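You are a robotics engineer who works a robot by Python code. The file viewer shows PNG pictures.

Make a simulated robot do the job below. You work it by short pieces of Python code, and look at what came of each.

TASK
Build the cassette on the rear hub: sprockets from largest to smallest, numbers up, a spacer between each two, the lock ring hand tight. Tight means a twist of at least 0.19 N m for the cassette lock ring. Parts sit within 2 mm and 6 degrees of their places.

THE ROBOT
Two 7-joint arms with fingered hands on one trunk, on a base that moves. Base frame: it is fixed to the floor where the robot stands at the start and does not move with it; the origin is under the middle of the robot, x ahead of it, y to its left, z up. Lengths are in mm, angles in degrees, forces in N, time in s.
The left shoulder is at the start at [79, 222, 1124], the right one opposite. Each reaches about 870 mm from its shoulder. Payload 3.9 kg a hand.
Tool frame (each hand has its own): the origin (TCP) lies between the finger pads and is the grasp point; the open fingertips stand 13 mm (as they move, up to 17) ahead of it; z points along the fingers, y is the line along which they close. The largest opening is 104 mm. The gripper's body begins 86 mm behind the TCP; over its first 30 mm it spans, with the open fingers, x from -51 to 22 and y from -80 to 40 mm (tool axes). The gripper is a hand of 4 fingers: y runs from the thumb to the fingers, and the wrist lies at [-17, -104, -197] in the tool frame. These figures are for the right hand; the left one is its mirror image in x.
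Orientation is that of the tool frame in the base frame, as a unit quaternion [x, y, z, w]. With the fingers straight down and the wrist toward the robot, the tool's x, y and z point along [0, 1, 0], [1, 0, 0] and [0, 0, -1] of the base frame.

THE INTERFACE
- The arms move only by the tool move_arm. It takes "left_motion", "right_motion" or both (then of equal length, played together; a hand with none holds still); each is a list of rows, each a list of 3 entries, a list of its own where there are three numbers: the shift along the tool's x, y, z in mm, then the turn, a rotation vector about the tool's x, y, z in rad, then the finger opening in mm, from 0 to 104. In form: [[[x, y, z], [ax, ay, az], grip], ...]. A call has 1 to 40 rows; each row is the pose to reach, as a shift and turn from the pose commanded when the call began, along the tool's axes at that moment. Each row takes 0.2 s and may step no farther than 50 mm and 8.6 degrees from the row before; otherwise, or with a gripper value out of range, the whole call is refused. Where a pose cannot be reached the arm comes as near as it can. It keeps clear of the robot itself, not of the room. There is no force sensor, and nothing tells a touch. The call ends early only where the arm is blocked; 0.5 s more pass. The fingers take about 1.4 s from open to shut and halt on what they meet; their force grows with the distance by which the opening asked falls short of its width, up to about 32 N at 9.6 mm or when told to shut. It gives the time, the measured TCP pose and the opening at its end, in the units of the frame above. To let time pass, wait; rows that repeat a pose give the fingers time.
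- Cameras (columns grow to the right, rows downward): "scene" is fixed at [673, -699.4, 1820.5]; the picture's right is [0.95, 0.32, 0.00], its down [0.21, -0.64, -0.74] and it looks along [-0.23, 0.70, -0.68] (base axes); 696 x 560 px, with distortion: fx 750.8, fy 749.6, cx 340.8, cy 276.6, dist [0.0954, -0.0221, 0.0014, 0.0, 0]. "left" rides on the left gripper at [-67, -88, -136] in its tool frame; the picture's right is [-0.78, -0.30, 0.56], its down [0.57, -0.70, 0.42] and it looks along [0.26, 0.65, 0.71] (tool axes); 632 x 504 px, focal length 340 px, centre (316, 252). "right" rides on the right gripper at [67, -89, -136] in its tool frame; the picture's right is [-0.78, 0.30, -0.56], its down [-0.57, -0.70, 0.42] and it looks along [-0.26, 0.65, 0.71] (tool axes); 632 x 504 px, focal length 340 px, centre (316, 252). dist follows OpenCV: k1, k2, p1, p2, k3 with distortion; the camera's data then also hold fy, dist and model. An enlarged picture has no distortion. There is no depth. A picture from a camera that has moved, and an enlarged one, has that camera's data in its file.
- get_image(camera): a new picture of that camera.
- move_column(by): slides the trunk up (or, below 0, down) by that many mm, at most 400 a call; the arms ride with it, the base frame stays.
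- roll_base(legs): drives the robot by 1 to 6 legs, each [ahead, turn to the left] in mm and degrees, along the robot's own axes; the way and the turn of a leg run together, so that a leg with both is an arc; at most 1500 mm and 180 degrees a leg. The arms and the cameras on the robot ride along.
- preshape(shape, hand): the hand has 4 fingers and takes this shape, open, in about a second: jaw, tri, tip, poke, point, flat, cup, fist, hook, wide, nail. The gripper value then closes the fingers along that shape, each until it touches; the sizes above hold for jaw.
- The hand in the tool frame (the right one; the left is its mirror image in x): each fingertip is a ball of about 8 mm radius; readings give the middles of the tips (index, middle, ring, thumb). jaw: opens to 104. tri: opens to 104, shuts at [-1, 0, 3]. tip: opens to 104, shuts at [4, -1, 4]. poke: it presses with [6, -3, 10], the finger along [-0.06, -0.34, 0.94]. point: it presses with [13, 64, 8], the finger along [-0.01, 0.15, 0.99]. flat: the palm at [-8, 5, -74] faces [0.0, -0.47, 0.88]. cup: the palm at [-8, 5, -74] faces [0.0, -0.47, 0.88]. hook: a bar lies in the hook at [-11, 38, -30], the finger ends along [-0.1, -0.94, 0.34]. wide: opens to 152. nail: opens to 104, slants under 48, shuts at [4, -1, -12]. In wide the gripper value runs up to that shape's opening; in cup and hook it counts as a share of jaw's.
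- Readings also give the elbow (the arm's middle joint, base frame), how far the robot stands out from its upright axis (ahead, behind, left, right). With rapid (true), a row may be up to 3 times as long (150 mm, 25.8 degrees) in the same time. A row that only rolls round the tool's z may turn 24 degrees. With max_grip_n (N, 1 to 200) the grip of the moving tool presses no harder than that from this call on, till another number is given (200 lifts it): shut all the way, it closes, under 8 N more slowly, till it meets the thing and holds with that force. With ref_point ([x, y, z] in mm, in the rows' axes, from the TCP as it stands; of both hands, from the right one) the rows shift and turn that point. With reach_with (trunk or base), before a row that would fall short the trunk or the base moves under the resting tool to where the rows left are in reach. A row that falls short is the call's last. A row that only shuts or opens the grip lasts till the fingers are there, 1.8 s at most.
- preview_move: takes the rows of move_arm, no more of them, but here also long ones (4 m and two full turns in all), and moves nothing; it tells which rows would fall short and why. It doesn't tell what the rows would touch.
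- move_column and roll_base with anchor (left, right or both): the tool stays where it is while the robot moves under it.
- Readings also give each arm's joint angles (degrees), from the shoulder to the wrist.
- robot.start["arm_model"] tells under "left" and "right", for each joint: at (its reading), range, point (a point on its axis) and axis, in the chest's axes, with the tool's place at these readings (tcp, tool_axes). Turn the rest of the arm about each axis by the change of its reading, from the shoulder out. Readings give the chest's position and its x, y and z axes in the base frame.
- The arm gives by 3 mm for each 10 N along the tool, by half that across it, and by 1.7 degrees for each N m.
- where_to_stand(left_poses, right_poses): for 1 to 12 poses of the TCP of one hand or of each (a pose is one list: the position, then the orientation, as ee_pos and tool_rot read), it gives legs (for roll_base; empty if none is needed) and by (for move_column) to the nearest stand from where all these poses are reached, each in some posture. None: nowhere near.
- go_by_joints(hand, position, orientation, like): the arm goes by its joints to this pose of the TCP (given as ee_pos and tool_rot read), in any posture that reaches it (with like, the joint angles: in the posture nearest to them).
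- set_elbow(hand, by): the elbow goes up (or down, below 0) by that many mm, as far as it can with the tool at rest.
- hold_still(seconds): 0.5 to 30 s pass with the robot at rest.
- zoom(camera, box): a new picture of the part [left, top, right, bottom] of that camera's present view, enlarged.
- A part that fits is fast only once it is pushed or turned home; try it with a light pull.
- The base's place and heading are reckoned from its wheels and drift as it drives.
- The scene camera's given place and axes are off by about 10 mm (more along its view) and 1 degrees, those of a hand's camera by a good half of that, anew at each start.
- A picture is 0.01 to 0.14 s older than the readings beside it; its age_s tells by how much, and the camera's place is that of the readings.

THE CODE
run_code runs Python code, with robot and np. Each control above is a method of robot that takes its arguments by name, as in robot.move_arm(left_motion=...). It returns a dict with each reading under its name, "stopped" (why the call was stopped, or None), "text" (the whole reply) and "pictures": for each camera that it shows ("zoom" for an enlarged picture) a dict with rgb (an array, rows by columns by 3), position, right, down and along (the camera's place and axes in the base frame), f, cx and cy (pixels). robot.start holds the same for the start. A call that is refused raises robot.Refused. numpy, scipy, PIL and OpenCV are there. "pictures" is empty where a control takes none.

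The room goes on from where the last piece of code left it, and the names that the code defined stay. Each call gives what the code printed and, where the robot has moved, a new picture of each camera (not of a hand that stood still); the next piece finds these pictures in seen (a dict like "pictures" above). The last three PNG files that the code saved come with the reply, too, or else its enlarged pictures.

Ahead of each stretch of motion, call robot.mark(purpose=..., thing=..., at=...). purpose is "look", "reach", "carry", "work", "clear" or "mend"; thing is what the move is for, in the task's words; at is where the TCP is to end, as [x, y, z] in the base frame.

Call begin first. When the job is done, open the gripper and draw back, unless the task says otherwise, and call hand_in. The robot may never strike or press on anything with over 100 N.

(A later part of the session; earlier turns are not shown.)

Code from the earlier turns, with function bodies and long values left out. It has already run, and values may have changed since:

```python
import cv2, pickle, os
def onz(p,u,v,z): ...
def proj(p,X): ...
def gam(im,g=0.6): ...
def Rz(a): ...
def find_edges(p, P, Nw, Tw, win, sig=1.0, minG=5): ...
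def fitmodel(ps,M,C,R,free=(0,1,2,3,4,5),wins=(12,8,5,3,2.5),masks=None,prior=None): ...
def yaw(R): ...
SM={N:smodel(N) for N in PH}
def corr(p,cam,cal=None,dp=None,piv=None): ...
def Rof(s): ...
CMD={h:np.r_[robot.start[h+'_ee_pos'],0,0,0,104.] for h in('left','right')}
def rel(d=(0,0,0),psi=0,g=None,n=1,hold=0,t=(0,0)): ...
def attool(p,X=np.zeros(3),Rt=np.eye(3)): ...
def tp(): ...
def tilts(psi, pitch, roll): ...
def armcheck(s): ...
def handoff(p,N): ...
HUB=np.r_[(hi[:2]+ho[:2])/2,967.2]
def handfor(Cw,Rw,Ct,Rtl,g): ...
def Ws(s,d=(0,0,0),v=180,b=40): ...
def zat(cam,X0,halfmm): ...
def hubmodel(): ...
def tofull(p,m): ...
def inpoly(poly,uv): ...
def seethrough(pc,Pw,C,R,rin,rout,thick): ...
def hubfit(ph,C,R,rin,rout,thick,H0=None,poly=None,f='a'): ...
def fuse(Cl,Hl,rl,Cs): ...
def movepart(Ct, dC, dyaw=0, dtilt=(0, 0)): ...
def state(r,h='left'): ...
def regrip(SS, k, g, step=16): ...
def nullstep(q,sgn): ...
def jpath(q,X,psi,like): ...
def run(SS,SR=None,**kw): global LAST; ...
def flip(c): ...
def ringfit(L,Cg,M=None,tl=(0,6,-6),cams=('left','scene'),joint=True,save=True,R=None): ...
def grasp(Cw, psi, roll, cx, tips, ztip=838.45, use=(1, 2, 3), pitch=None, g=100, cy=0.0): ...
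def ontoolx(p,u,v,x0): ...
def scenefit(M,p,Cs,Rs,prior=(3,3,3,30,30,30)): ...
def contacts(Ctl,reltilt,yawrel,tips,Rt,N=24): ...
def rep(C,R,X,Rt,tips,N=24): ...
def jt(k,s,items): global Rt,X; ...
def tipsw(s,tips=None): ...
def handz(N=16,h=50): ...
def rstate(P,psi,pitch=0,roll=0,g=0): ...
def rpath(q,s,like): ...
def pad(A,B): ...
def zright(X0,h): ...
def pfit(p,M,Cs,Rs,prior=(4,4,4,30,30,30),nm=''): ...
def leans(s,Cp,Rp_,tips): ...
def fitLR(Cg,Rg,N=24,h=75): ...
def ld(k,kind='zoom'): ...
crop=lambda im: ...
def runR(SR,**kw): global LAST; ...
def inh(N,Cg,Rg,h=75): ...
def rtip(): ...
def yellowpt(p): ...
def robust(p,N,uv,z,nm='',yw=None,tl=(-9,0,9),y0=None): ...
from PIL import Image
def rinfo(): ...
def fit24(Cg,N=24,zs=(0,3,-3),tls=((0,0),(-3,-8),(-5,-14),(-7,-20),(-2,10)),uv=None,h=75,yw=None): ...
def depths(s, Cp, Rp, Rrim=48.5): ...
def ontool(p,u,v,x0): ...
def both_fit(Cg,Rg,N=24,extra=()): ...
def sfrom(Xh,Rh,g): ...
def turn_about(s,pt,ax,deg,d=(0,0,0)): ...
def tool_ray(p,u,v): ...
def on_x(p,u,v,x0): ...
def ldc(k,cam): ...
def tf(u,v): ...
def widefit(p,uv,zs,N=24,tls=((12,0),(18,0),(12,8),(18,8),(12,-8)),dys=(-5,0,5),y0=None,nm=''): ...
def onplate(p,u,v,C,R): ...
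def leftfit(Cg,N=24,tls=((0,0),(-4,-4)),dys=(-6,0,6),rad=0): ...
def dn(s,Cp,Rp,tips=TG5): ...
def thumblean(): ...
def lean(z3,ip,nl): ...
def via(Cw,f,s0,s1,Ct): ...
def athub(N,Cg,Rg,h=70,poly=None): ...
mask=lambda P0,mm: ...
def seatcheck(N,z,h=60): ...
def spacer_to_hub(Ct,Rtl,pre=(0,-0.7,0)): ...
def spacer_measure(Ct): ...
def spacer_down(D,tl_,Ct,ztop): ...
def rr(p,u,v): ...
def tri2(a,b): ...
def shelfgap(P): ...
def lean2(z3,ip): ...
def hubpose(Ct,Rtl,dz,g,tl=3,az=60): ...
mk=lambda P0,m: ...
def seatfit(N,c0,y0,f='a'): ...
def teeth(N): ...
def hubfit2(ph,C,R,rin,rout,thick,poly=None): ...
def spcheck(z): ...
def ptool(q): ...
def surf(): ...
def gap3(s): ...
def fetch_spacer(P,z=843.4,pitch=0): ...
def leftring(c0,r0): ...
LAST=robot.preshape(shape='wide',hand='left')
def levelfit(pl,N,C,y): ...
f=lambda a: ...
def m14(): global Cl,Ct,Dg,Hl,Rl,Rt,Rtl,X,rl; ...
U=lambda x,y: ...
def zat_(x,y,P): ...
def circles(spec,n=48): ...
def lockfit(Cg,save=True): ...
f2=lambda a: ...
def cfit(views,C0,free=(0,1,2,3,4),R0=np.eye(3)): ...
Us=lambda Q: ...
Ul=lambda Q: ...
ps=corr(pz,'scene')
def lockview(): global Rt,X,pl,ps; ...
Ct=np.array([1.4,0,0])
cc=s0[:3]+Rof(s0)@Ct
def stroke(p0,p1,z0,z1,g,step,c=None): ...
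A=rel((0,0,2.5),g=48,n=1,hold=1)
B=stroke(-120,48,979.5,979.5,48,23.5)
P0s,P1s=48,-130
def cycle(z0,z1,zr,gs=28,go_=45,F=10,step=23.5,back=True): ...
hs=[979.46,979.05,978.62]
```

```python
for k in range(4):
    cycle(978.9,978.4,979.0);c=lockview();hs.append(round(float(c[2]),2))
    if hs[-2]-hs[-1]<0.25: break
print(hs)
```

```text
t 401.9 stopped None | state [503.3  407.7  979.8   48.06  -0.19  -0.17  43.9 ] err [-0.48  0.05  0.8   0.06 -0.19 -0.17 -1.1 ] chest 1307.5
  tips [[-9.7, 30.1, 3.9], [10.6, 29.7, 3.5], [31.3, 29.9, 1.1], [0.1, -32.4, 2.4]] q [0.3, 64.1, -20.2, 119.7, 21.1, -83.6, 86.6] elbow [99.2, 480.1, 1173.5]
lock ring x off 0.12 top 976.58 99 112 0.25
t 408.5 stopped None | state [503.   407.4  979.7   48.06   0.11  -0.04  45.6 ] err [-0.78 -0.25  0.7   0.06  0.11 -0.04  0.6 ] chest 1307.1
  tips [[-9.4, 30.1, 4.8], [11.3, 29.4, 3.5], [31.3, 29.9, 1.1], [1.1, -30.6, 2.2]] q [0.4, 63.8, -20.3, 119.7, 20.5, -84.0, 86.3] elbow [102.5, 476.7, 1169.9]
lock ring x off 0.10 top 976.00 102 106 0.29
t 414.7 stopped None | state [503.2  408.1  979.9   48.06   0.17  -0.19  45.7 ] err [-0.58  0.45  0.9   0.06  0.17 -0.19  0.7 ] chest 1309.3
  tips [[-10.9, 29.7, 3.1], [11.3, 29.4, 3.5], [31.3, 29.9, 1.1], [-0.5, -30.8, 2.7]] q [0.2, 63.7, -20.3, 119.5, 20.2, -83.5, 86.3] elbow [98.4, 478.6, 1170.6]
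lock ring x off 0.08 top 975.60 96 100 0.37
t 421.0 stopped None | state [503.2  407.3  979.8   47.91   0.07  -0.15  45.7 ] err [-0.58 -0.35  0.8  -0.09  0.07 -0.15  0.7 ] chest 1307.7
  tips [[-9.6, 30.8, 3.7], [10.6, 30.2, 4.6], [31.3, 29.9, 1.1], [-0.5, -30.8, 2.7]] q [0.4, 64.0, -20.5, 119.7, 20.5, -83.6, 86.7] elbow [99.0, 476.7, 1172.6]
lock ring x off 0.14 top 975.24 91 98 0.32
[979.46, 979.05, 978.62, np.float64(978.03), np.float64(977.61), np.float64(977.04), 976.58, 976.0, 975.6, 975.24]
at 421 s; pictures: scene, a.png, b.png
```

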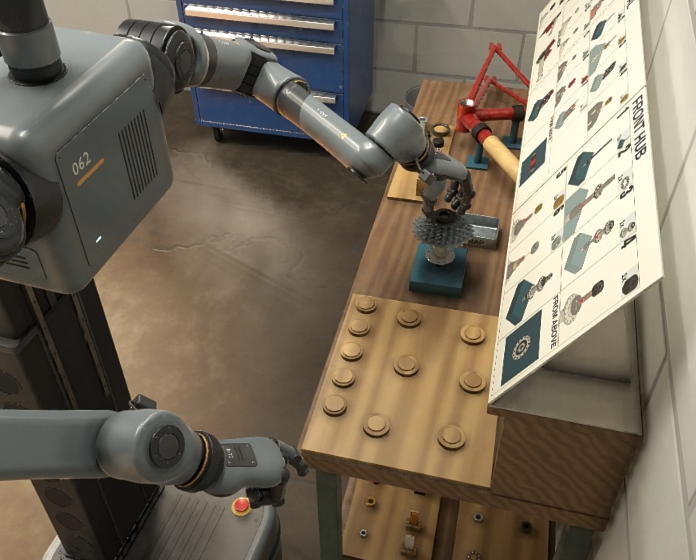

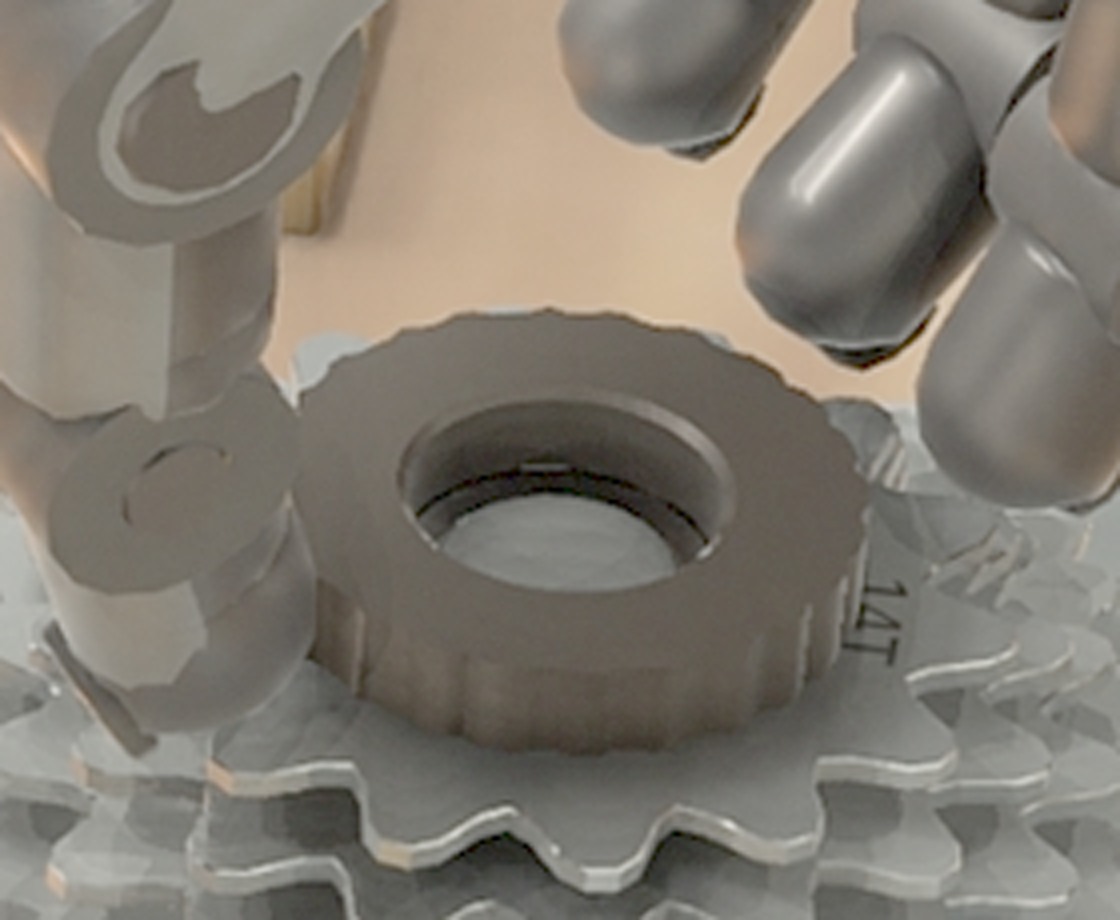

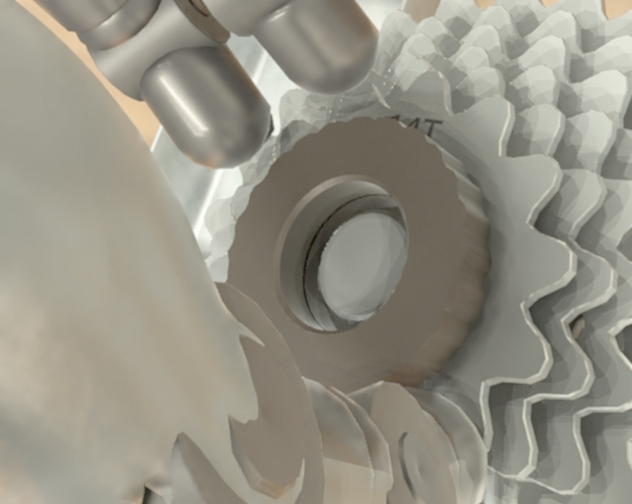

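```python
def knurl(z,pp=None,azs=None,show_=False):
    out=[]
    for p_,az in((ps,(20,150)),):
        a=np.radians(np.arange(az[0],az[1],0.5));e=np.c_[np.cos(a),np.sin(a),0*a]
        P=np.r_[HUB[0]+0.1,HUB[1],z]+19.7*e
        m,n,g,ok=find_edges(p_,P,e,np.cross([0,0,1],e),4,sig=0.7)
        Q=np.array([onz(p_,*u,z) for u in m])[:,:2]-[HUB[0]+0.1,HUB[1]];r=np.hypot(*Q.T);th=np.arctan2(Q[:,1],Q[:,0]);ok&=abs(r-19.7)<1.0
        res=[]
        for N in range(18,32):
            A=np.c_[np.ones(ok.sum()),np.cos(th[ok]),np.sin(th[ok]),np.cos(N*th[ok]),np.sin(N*th[ok])];x=np.linalg.lstsq(A,r[ok],rcond=None)[0]
            res.append((np.hypot(x[3],x[4]),N,np.degrees(np.arctan2(x[4],x[3]))/N%(360/N)))
        if show_: print(np.round(res,2).tolist())
        out.append([q for q in res if q[1]==24][0])
    return np.round(out[0],2)
print(knurl(975.24,show_=True))
```

```text
[[0.06, 18.0, 1.15], [0.08, 19.0, 4.61], [0.07, 20.0, 7.26], [0.07, 21.0, 7.86], [0.13, 22.0, 10.07], [0.18, 23.0, 13.23], [0.2, 24.0, 1.58], [0.16, 25.0, 5.22], [0.09, 26.0, 8.64], [0.02, 27.0, 1.22], [0.05, 28.0, 6.73], [0.05, 29.0, 8.95], [0.04, 30.0, 8.67], [0.07, 31.0, 9.87]]
[ 0.2  24.    1.58]
at 421 s; pictures: none, as the robot has not moved
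```

```python
run(rel((0,0,-0.8),g=40,n=1))
cycle(978.2,977.9,979.0,F=12,step=18);c=lockview();hs.append(round(float(c[2]),2));print(hs[-3:],knurl(c[2]))
```

```text
t 421.9 stopped None | state [503.5  407.6  979.2   47.91   0.17  -0.19  39.9 ] err [-0.28 -0.05  1.   -0.09  0.17 -0.19 -0.1 ] chest 1307.6
  tips [[-9.2, 26.8, 3.3], [10.4, 28.0, 4.2], [31.9, 28.4, 1.0], [0.5, -27.5, 2.9]] q [0.4, 64.0, -20.6, 119.6, 20.5, -83.6, 86.5] elbow [100.0, 475.6, 1173.7]
t 428.1 stopped None | state [503.8  408.6  980.8   48.16  -0.12  -0.32  46.1 ] err [ 0.02  0.95  1.8   0.16 -0.12 -0.32  1.1 ] chest 1306.6
  tips [[-10.2, 30.7, 3.8], [10.9, 29.8, 3.7], [32.3, 30.1, 0.4], [0.0, -32.1, 2.7]] q [0.3, 64.0, -20.2, 119.7, 20.7, -83.7, 86.8] elbow [99.7, 478.6, 1174.0]
lock ring x off 0.14 top 975.27 87 94 0.29
[975.6, 975.24, 975.27] [ 0.24 24.    1.41]
at 428 s; pictures: scene, a.png, b.png
```

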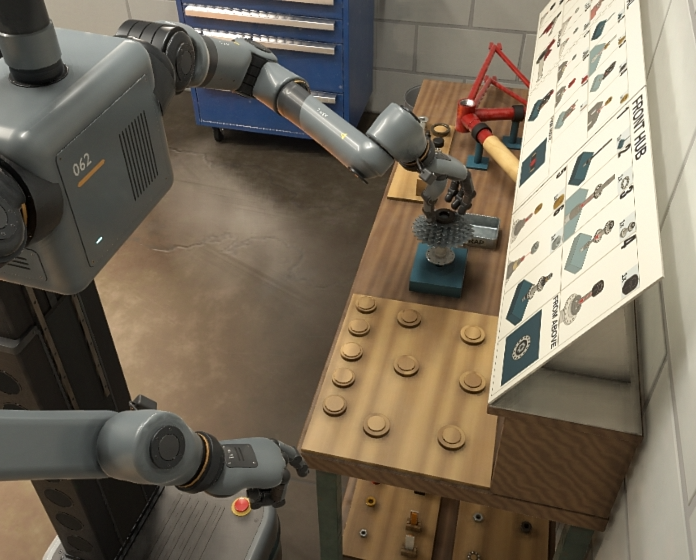

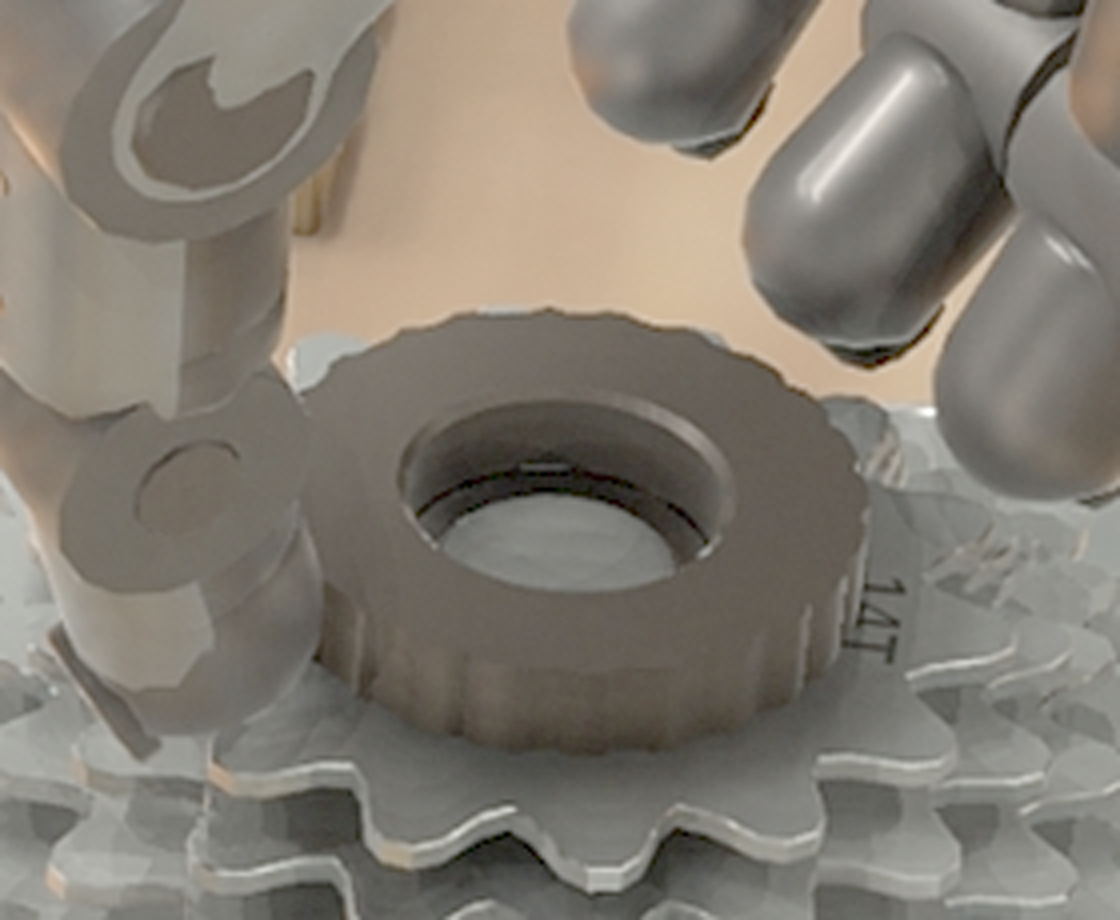

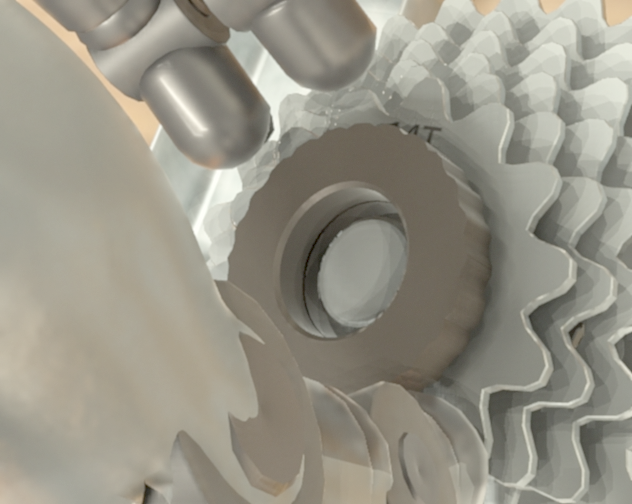

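```python
pz=zat('scene',HUB+[0,0,4],20);ps=corr(pz,'scene');im=f2(gam(pz['rgb'],0.5)).copy()
def to4(u): return ((u[0]-210+.5)*4-.5,(u[1]-170+.5)*4-.5)
a=np.radians(np.arange(0,360,3));e=np.c_[np.cos(a),np.sin(a),0*a]
c14,r14,i=fitmodel([ps],SM[14],np.r_[HUB[:2],967.45],Rz(185.5),free=(0,1,5),wins=(6,4,3),masks=[lambda P0,m:(m[:,1]>325)&(np.hypot(P0[:,0],P0[:,1])>24)]);print('14T',c14,yaw(r14),i['inl'],i['n'],i['med'])
for rr_,z,col in((20,967.48,(255,0,0)),(20,975.25,(0,255,0)),(11.15,975.25,(0,255,0))):
    for u in proj(ps,np.r_[HUB[0]+0.1,HUB[1],z]+rr_*e):
        x,y=to4(u);cv2.circle(im,(int(x*16),int(y*16)),24,col,-1,cv2.LINE_AA,4)
for u in proj(ps,c14+SM[14][0]@r14.T):
    x,y=to4(u)
    if y>640: cv2.circle(im,(int(x*16),int(y*16)),24,(0,0,255),-1,cv2.LINE_AA,4)
Image.fromarray(im).save('a.png')
X,Rt=tp();al=zat('left',HUB+[0,0,4],30);pl=corr(attool(al,X,Rt),'left');Image.fromarray(cv2.resize(gam(al['rgb'],0.5),None,fx=2,fy=2,interpolation=cv2.INTER_CUBIC)).save('b.png')
```

```text
14T [501.81 408.37 967.45] 186.6304292840314 5 5 0.03
at 428 s; pictures: a.png, b.png
```

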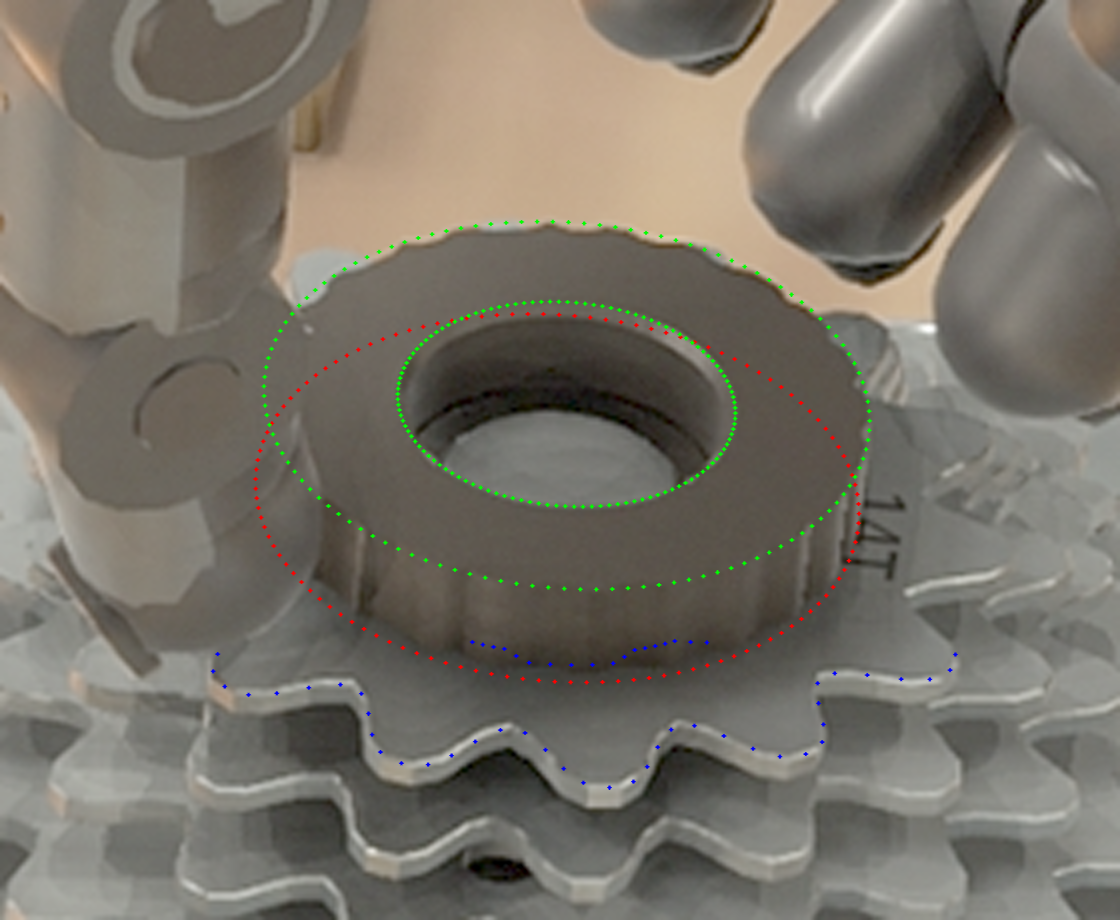

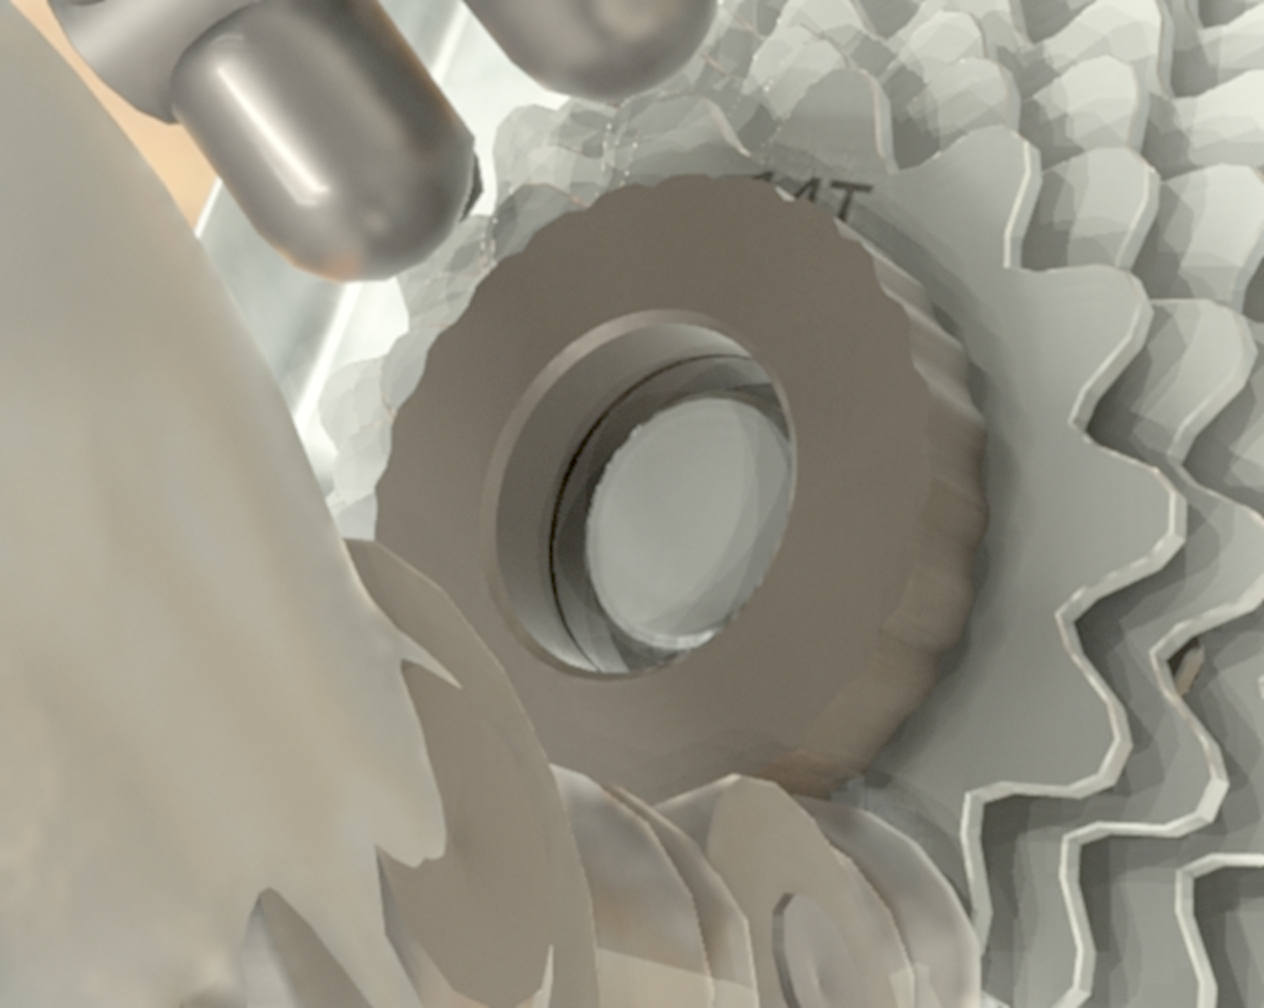

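```python
def tpose(psi,z,g,pitch=1.3):
    s=np.r_[0,0,0,psi,tilts(psi,pitch,0),g];s[:3]=np.r_[cc[:2],z]-Rof(s)@Ct;return s
robot.mark(purpose='work',thing='lock ring',at=tpose(8,976.6,20)[:3].tolist())
s=tpose(48,976.6,41);run(np.array([(CMD['left']+s)/2*np.r_[np.ones(6),0]+np.r_[np.zeros(6),41],s]))
run(rel(g=20,n=1,hold=1),max_grip_n=28)
c=lockview();print(knurl(975.25))
Image.fromarray(f2(gam(ps['rgb'],0.45))).save('c.png')
run(np.array([tpose(p_,976.6,20) for p_ in(45,40,35,30,25,20,15,10,8)]))
c=lockview();print(knurl(975.25))
```

```text
t 429.0 stopped None | state [504.3  408.6  976.5   48.06   1.12  -0.92  40.5 ] err [ 0.52  0.95 -0.1   0.06  0.15 -0.05 -0.5 ] chest 1306.6
  tips [[-8.4, 27.8, 4.3], [10.7, 28.3, 4.4], [32.0, 28.9, 0.1], [-0.7, -29.2, 3.5]] q [0.3, 63.8, -21.2, 119.6, 18.6, -83.5, 87.3] elbow [98.0, 480.0, 1169.3]
t 429.9 stopped None | state [503.7  405.5  976.2   48.27   0.95  -0.73  29.5 ] err [-0.08 -2.15 -0.4   0.27 -0.02  0.14  9.5 ] chest 1307.6
  tips [[-8.0, 22.8, 2.5], [11.1, 24.1, 3.0], [30.2, 21.1, 1.1], [0.6, -24.6, 3.2]] q [0.3, 63.7, -21.2, 119.7, 18.8, -83.7, 87.4] elbow [96.0, 478.0, 1165.8]
lock ring x off 0.09 top 975.24 77 86 0.25
[ 0.2 24.   1.9]
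t 432.2 stopped None | state [504.8  402.1  981.9    8.35  -0.02  -1.95  25.2 ] err [ 1.86 -5.1   5.3   0.35 -0.2  -0.66  5.2 ] chest 1307.6
  tips [[-8.1, 15.6, 2.1], [12.1, 22.9, 2.1], [31.1, 18.4, 0.8], [-5.8, -15.2, 0.5]] q [-12.6, 78.3, -12.5, 120.9, 35.6, -47.5, 54.5] elbow [63.1, 504.5, 1240.1]
lock ring x off 0.23 top 975.20 78 85 0.36
[ 0.26 24.   13.47]
at 432 s; pictures: scene, left, c.png, a.png, b.png
```

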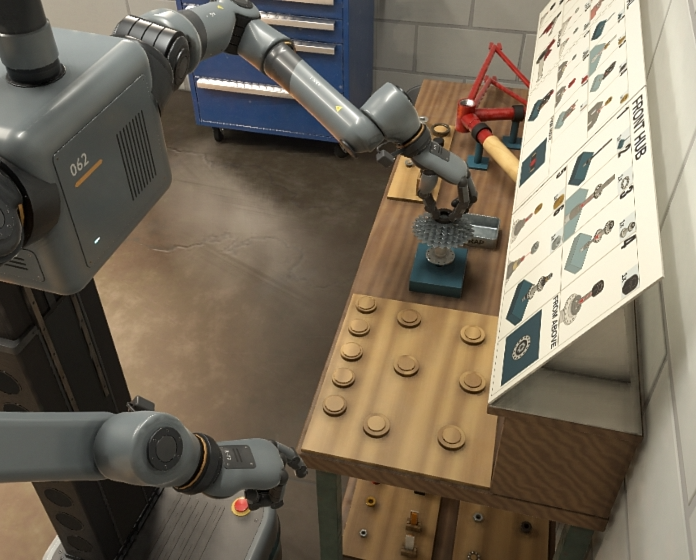

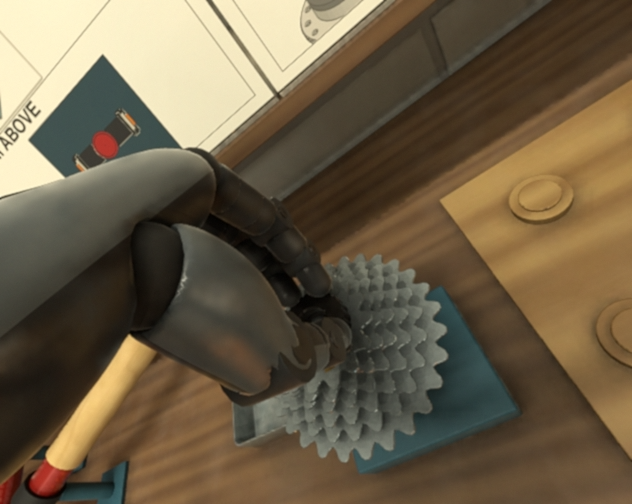

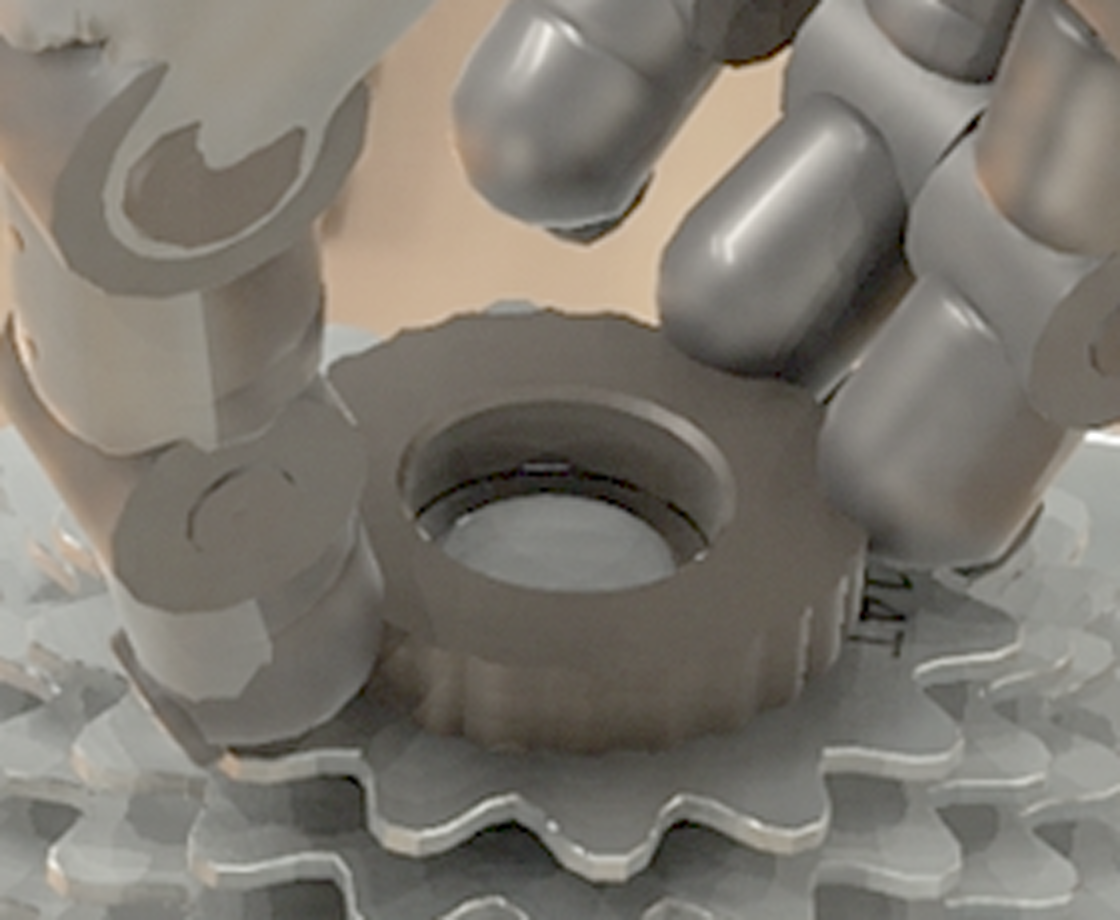

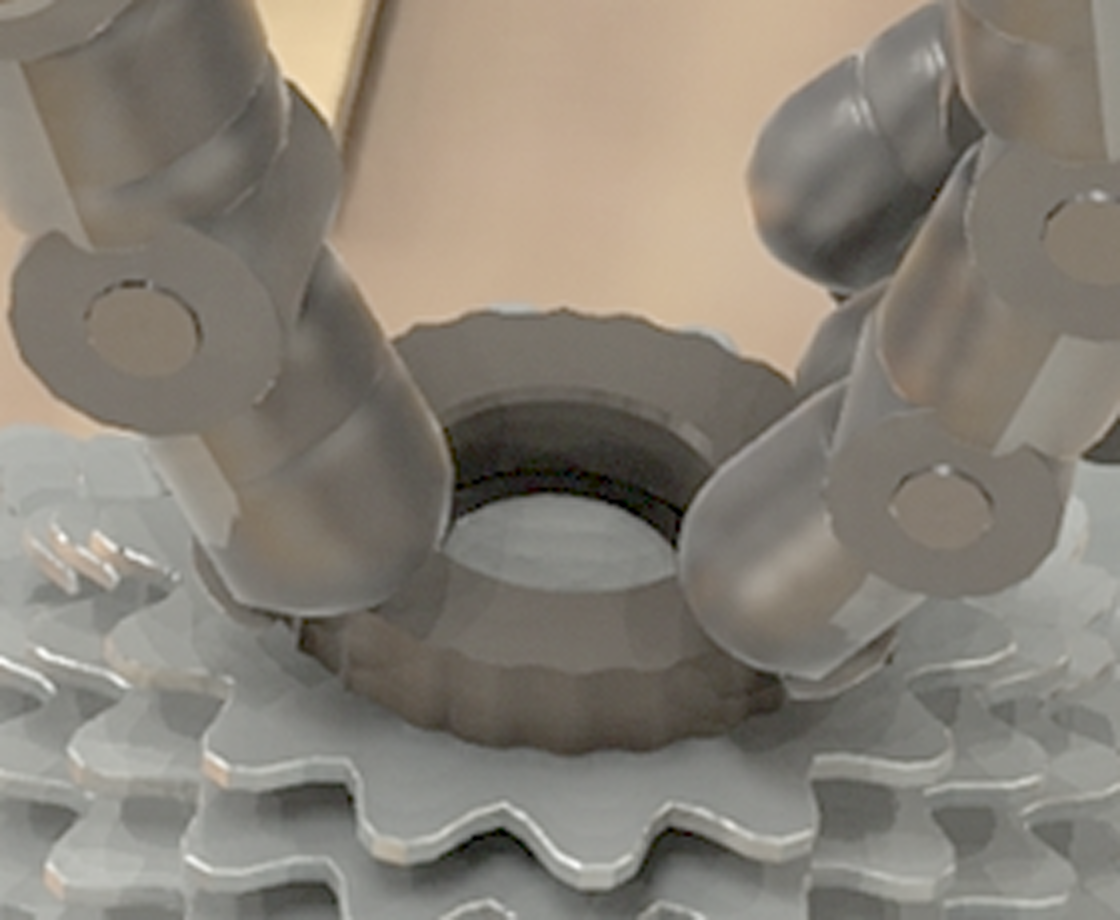

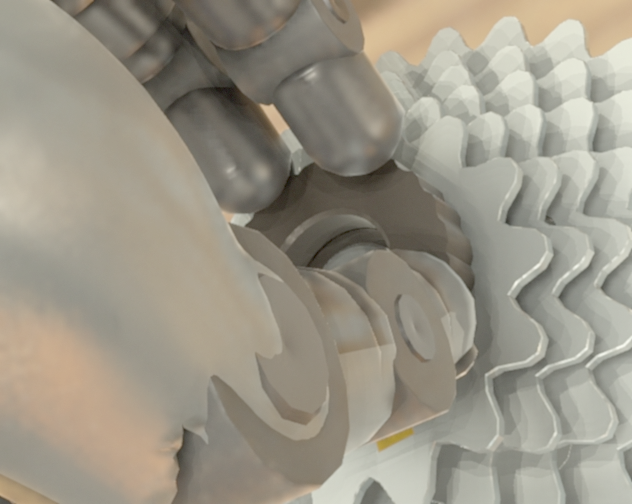

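```python
robot.mark(purpose='work',thing='lock ring',at=tpose(8,974.8,42)[:3].tolist())
run(np.array([tpose(8,980.5,32),tpose(8,980.5,44),tpose(8,978,44),tpose(8,976,44),tpose(8,974.6,41),tpose(8,974.6,41)]))
c=lockview();print(knurl(975.25))
print(tipsw(np.r_[state(LAST)[:6],41]))
```

```text
t 434.3 stopped None | state [501.9  405.5  975.6    7.87   0.25  -1.28  37.5 ] err [-1.04 -1.7   1.   -0.13  0.07  0.01 -3.5 ] chest 1307.1
  tips [[-9.5, 24.5, 3.2], [11.7, 26.0, 4.2], [30.6, 23.0, 1.3], [0.1, -26.1, 1.9]] q [-12.1, 78.2, -13.3, 120.3, 35.9, -47.4, 53.5] elbow [59.1, 503.5, 1241.2]
lock ring x off 0.30 top 975.22 94 111 0.47
[ 0.27 24.   13.74]
[[527.54 399.45 972.95]
 [526.14 420.66 972.01]
 [520.52 438.96 974.86]
 [476.08 402.04 973.11]]
at 434 s; pictures: scene, left, a.png, b.png
```

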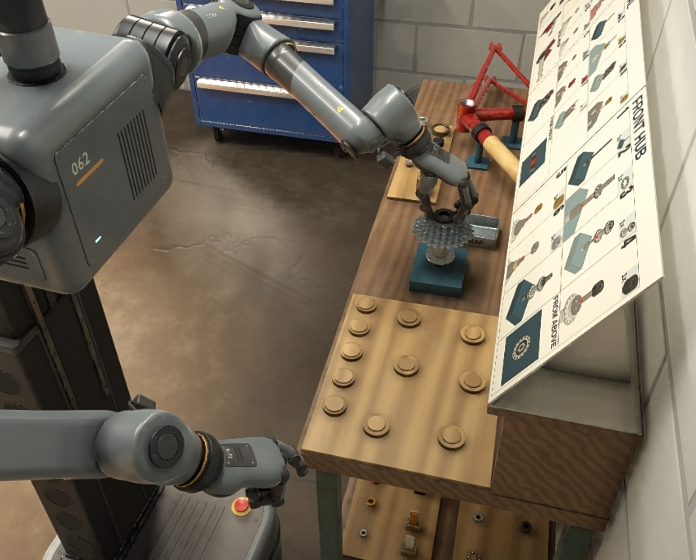

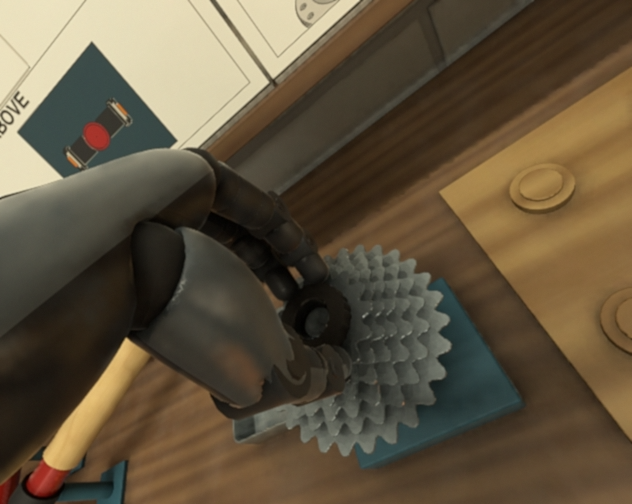

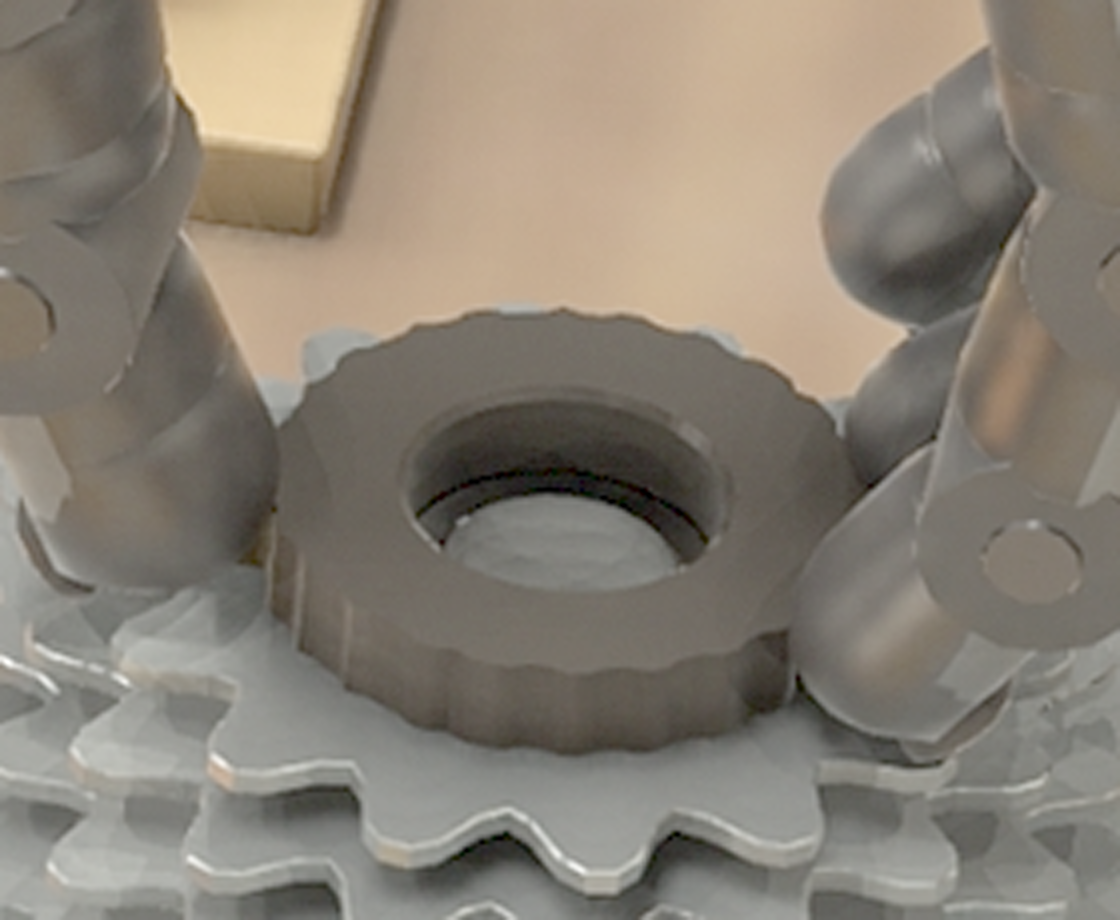

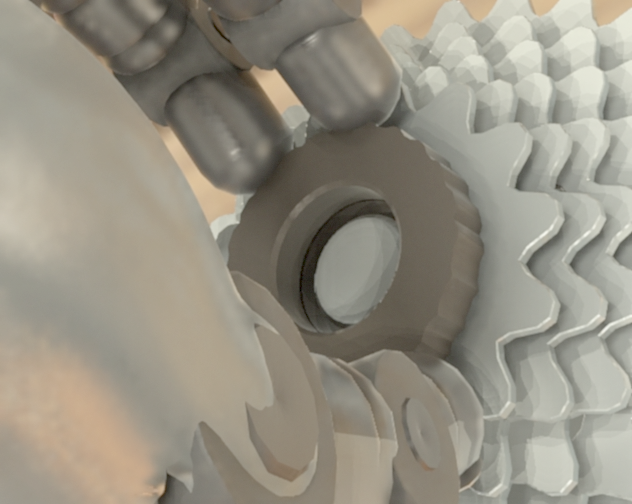

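```python
Ct=np.array([-0.3,0,0])
def gauge():
    X,Rt=tp();al=zat('left',HUB+[0,0,-8],62);pl_=corr(attool(al,X,Rof(CMD['left'])),'left')
    c,r_,i=fitmodel([pl_],SM[28],np.r_[503,408.5,941.5],Rz(185.0),free=(0,1,2,5),wins=(12,8,5,3),masks=[lambda P0,m:(m[:,0]>400)&(np.hypot(P0[:,0],P0[:,1])>50)])
    global ps;ps=corr(zat('scene',HUB+[0,0,10],20),'scene')
    st=state(LAST);print('   28T in cmd frame',c.round(2),round(yaw(r_),2),i['inl'],i['n'],'| knurl',knurl(975.23),'| err',(st-CMD['left']).round(2));return st
robot.mark(purpose='work',thing='lock ring',at=tpose(-22,974.8,24)[:3].tolist())
run(np.array([tpose(8,975.2,38)]));run(rel(g=24,n=1,hold=1),max_grip_n=18);gauge()
for p_ in(2,-4,-10):
    run(np.array([tpose(p_+3,974.8,24),tpose(p_,974.8,24)]));st=gauge()
    if st[2]>977.8: break
c=lockview()
```

```text
t 435.0 stopped None | state [502.9  407.5  976.9    7.87   0.26  -1.44  38.2 ] err [ 0.2  -1.38  1.7  -0.13  0.08 -0.16  0.2 ] chest 1307.1
  tips [[-8.8, 27.4, 3.6], [11.1, 27.1, 4.6], [32.0, 26.5, 1.3], [0.4, -27.7, 3.2]] q [-12.3, 78.4, -13.0, 120.1, 36.1, -47.1, 53.3] elbow [62.3, 504.5, 1243.4]
t 435.9 stopped None | state [501.7  408.1  977.     7.87   0.33  -1.2   31.7 ] err [-1.   -0.78  1.8  -0.13  0.14  0.09  7.7 ] chest 1307.0
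  tips [[-9.0, 22.9, 3.9], [11.2, 24.4, 4.5], [31.0, 17.8, 0.8], [1.1, -26.4, 3.6]] q [-12.3, 78.4, -13.1, 120.1, 36.2, -47.1, 53.3] elbow [62.3, 504.5, 1243.4]
   28T in cmd frame [502.51 409.08 940.12] 185.07 38 38 | knurl [ 0.26 24.   13.76] | err [-1.   -0.78  1.8  -0.13  0.14  0.09  7.7 ]
t 436.8 stopped None | state [501.4  408.7  976.3    2.59  -0.05  -1.38  28.5 ] err [-1.33 -0.19  1.5   0.59 -0.1  -0.08  4.5 ] chest 1306.7
  tips [[-9.0, 22.9, 3.9], [11.4, 23.1, 3.5], [31.0, 17.3, 1.5], [-2.3, -26.5, 2.7]] q [-12.9, 81.9, -13.0, 119.6, 41.2, -41.9, 48.0] elbow [65.9, 511.5, 1256.7]
   28T in cmd frame [502.57 408.37 939.16] 184.35 41 41 | knurl [ 0.29 24.   13.69] | err [-1.33 -0.19  1.5   0.59 -0.1  -0.08  4.5 ]
t 437.6 stopped None | state [502.7  409.8  976.2   -3.16  -0.19  -1.13  28.5 ] err [-0.06  0.92  1.4   0.84 -0.1   0.17  4.5 ] chest 1308.2
  tips [[-9.0, 22.9, 3.9], [11.4, 21.8, 3.9], [31.0, 17.3, 1.5], [-0.4, -26.2, 2.8]] q [-12.8, 85.1, -13.6, 118.6, 47.7, -36.9, 40.6] elbow [66.9, 509.8, 1273.5]
   28T in cmd frame [502.21 407.06 939.28] 184.15 39 39 | knurl [ 0.29 24.   13.7 ] | err [-0.06  0.92  1.4   0.84 -0.1   0.17  4.5 ]
t 438.8 stopped None | state [503.2  411.6  977.1   -9.17  -0.03  -1.38  28.4 ] err [ 0.41  2.72  2.3   0.83  0.2  -0.1   4.4 ] chest 1308.2
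  tips [[-8.8, 24.9, 4.0], [11.4, 21.8, 3.9], [31.0, 17.3, 1.5], [1.9, -25.9, 2.9]] q [-11.7, 88.4, -15.1, 117.6, 54.9, -32.3, 32.0] elbow [73.6, 514.6, 1288.2]
   28T in cmd frame [500.87 406.87 938.61] 186.22 27 36 | knurl [ 0.29 24.   13.92] | err [ 0.41  2.72  2.3   0.83  0.2  -0.1   4.4 ]
lock ring x off 0.14 top 975.20 94 106 0.39
at 439 s; pictures: scene, left, a.png, b.png
```

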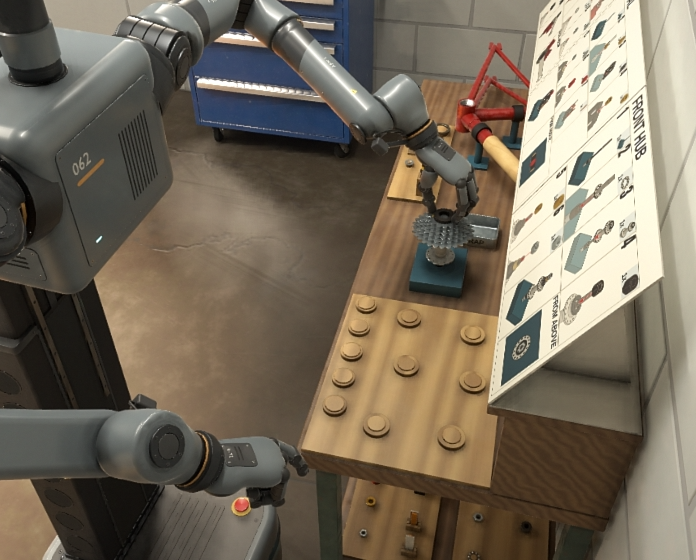

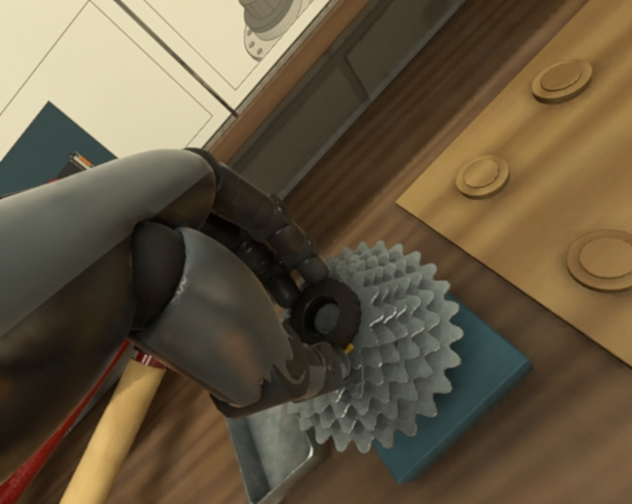

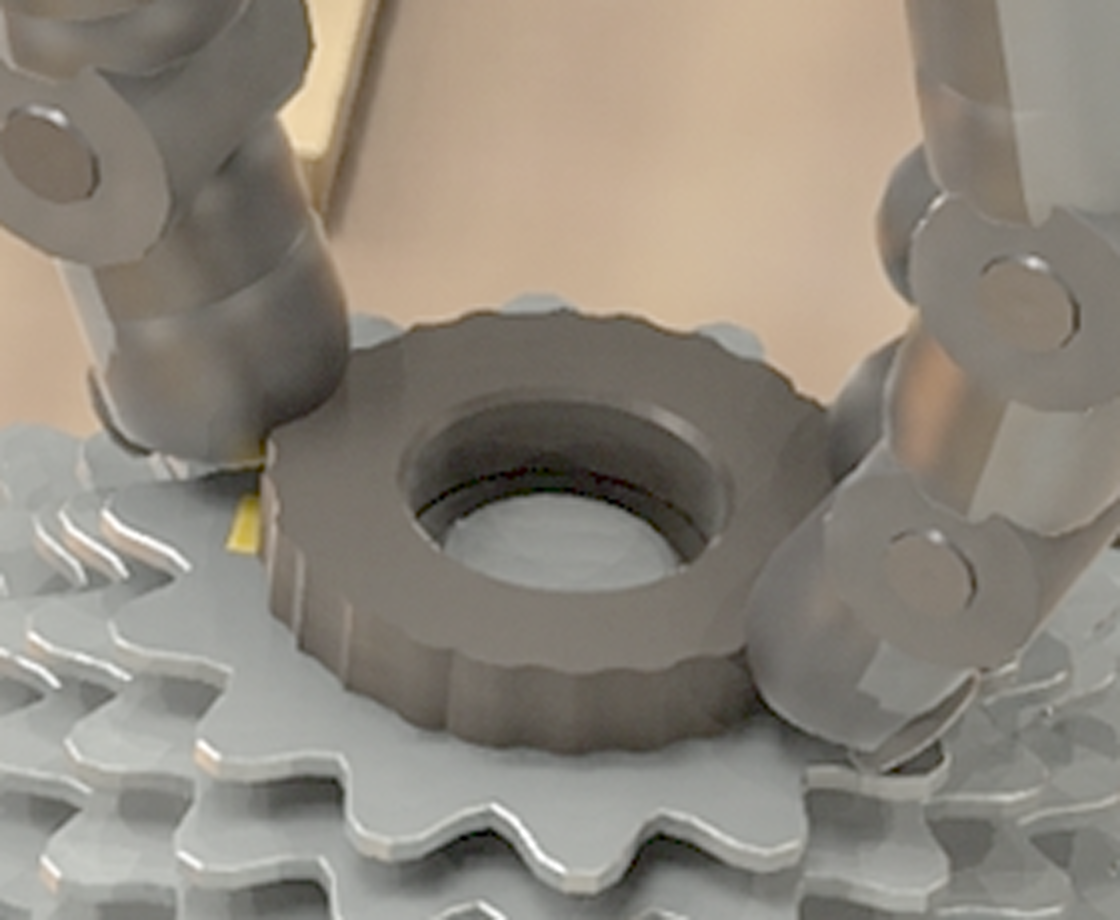

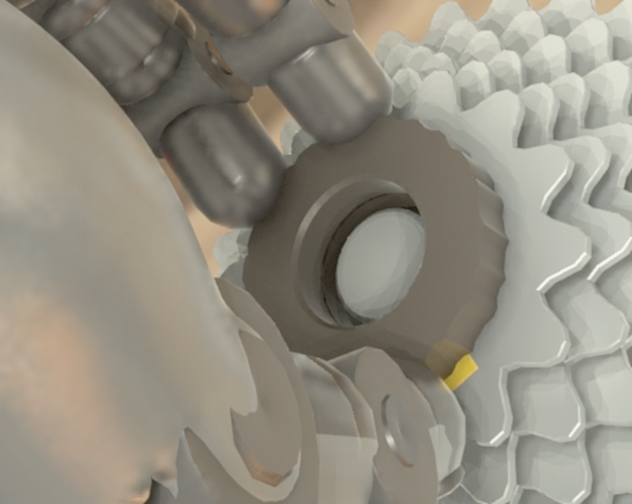

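```python
Ct=np.array([0.8,0,0])
run(np.array([tpose(-12,976.6,24),tpose(-15,977.4,24)]));st=gauge()
print(tipsw(np.r_[st[:6],24]));c=lockview()
```

```text
t 439.5 stopped None | state [502.9  410.4  978.6  -14.22  -0.18  -1.45  28.5 ] err [ 0.37  2.59  1.2   0.78  0.16 -0.19  4.5 ] chest 1308.1
  tips [[-9.1, 23.8, 4.1], [11.4, 21.8, 3.9], [31.0, 17.3, 1.5], [-0.2, -25.6, 4.1]] q [-9.9, 91.1, -16.9, 116.9, 62.9, -29.2, 23.1] elbow [78.6, 514.7, 1300.3]
   28T in cmd frame [501.3  405.94 941.19] 184.33 42 42 | knurl [ 0.24 24.   14.07] | err [ 0.37  2.59  1.2   0.78  0.16 -0.19  4.5 ]
[[523.83 395.72 975.07]
 [526.92 416.08 975.29]
 [527.32 436.2  977.64]
 [478.15 416.48 973.85]]
lock ring x off 0.15 top 975.23 101 110 0.38
at 440 s; pictures: scene, left, a.png, b.png
```

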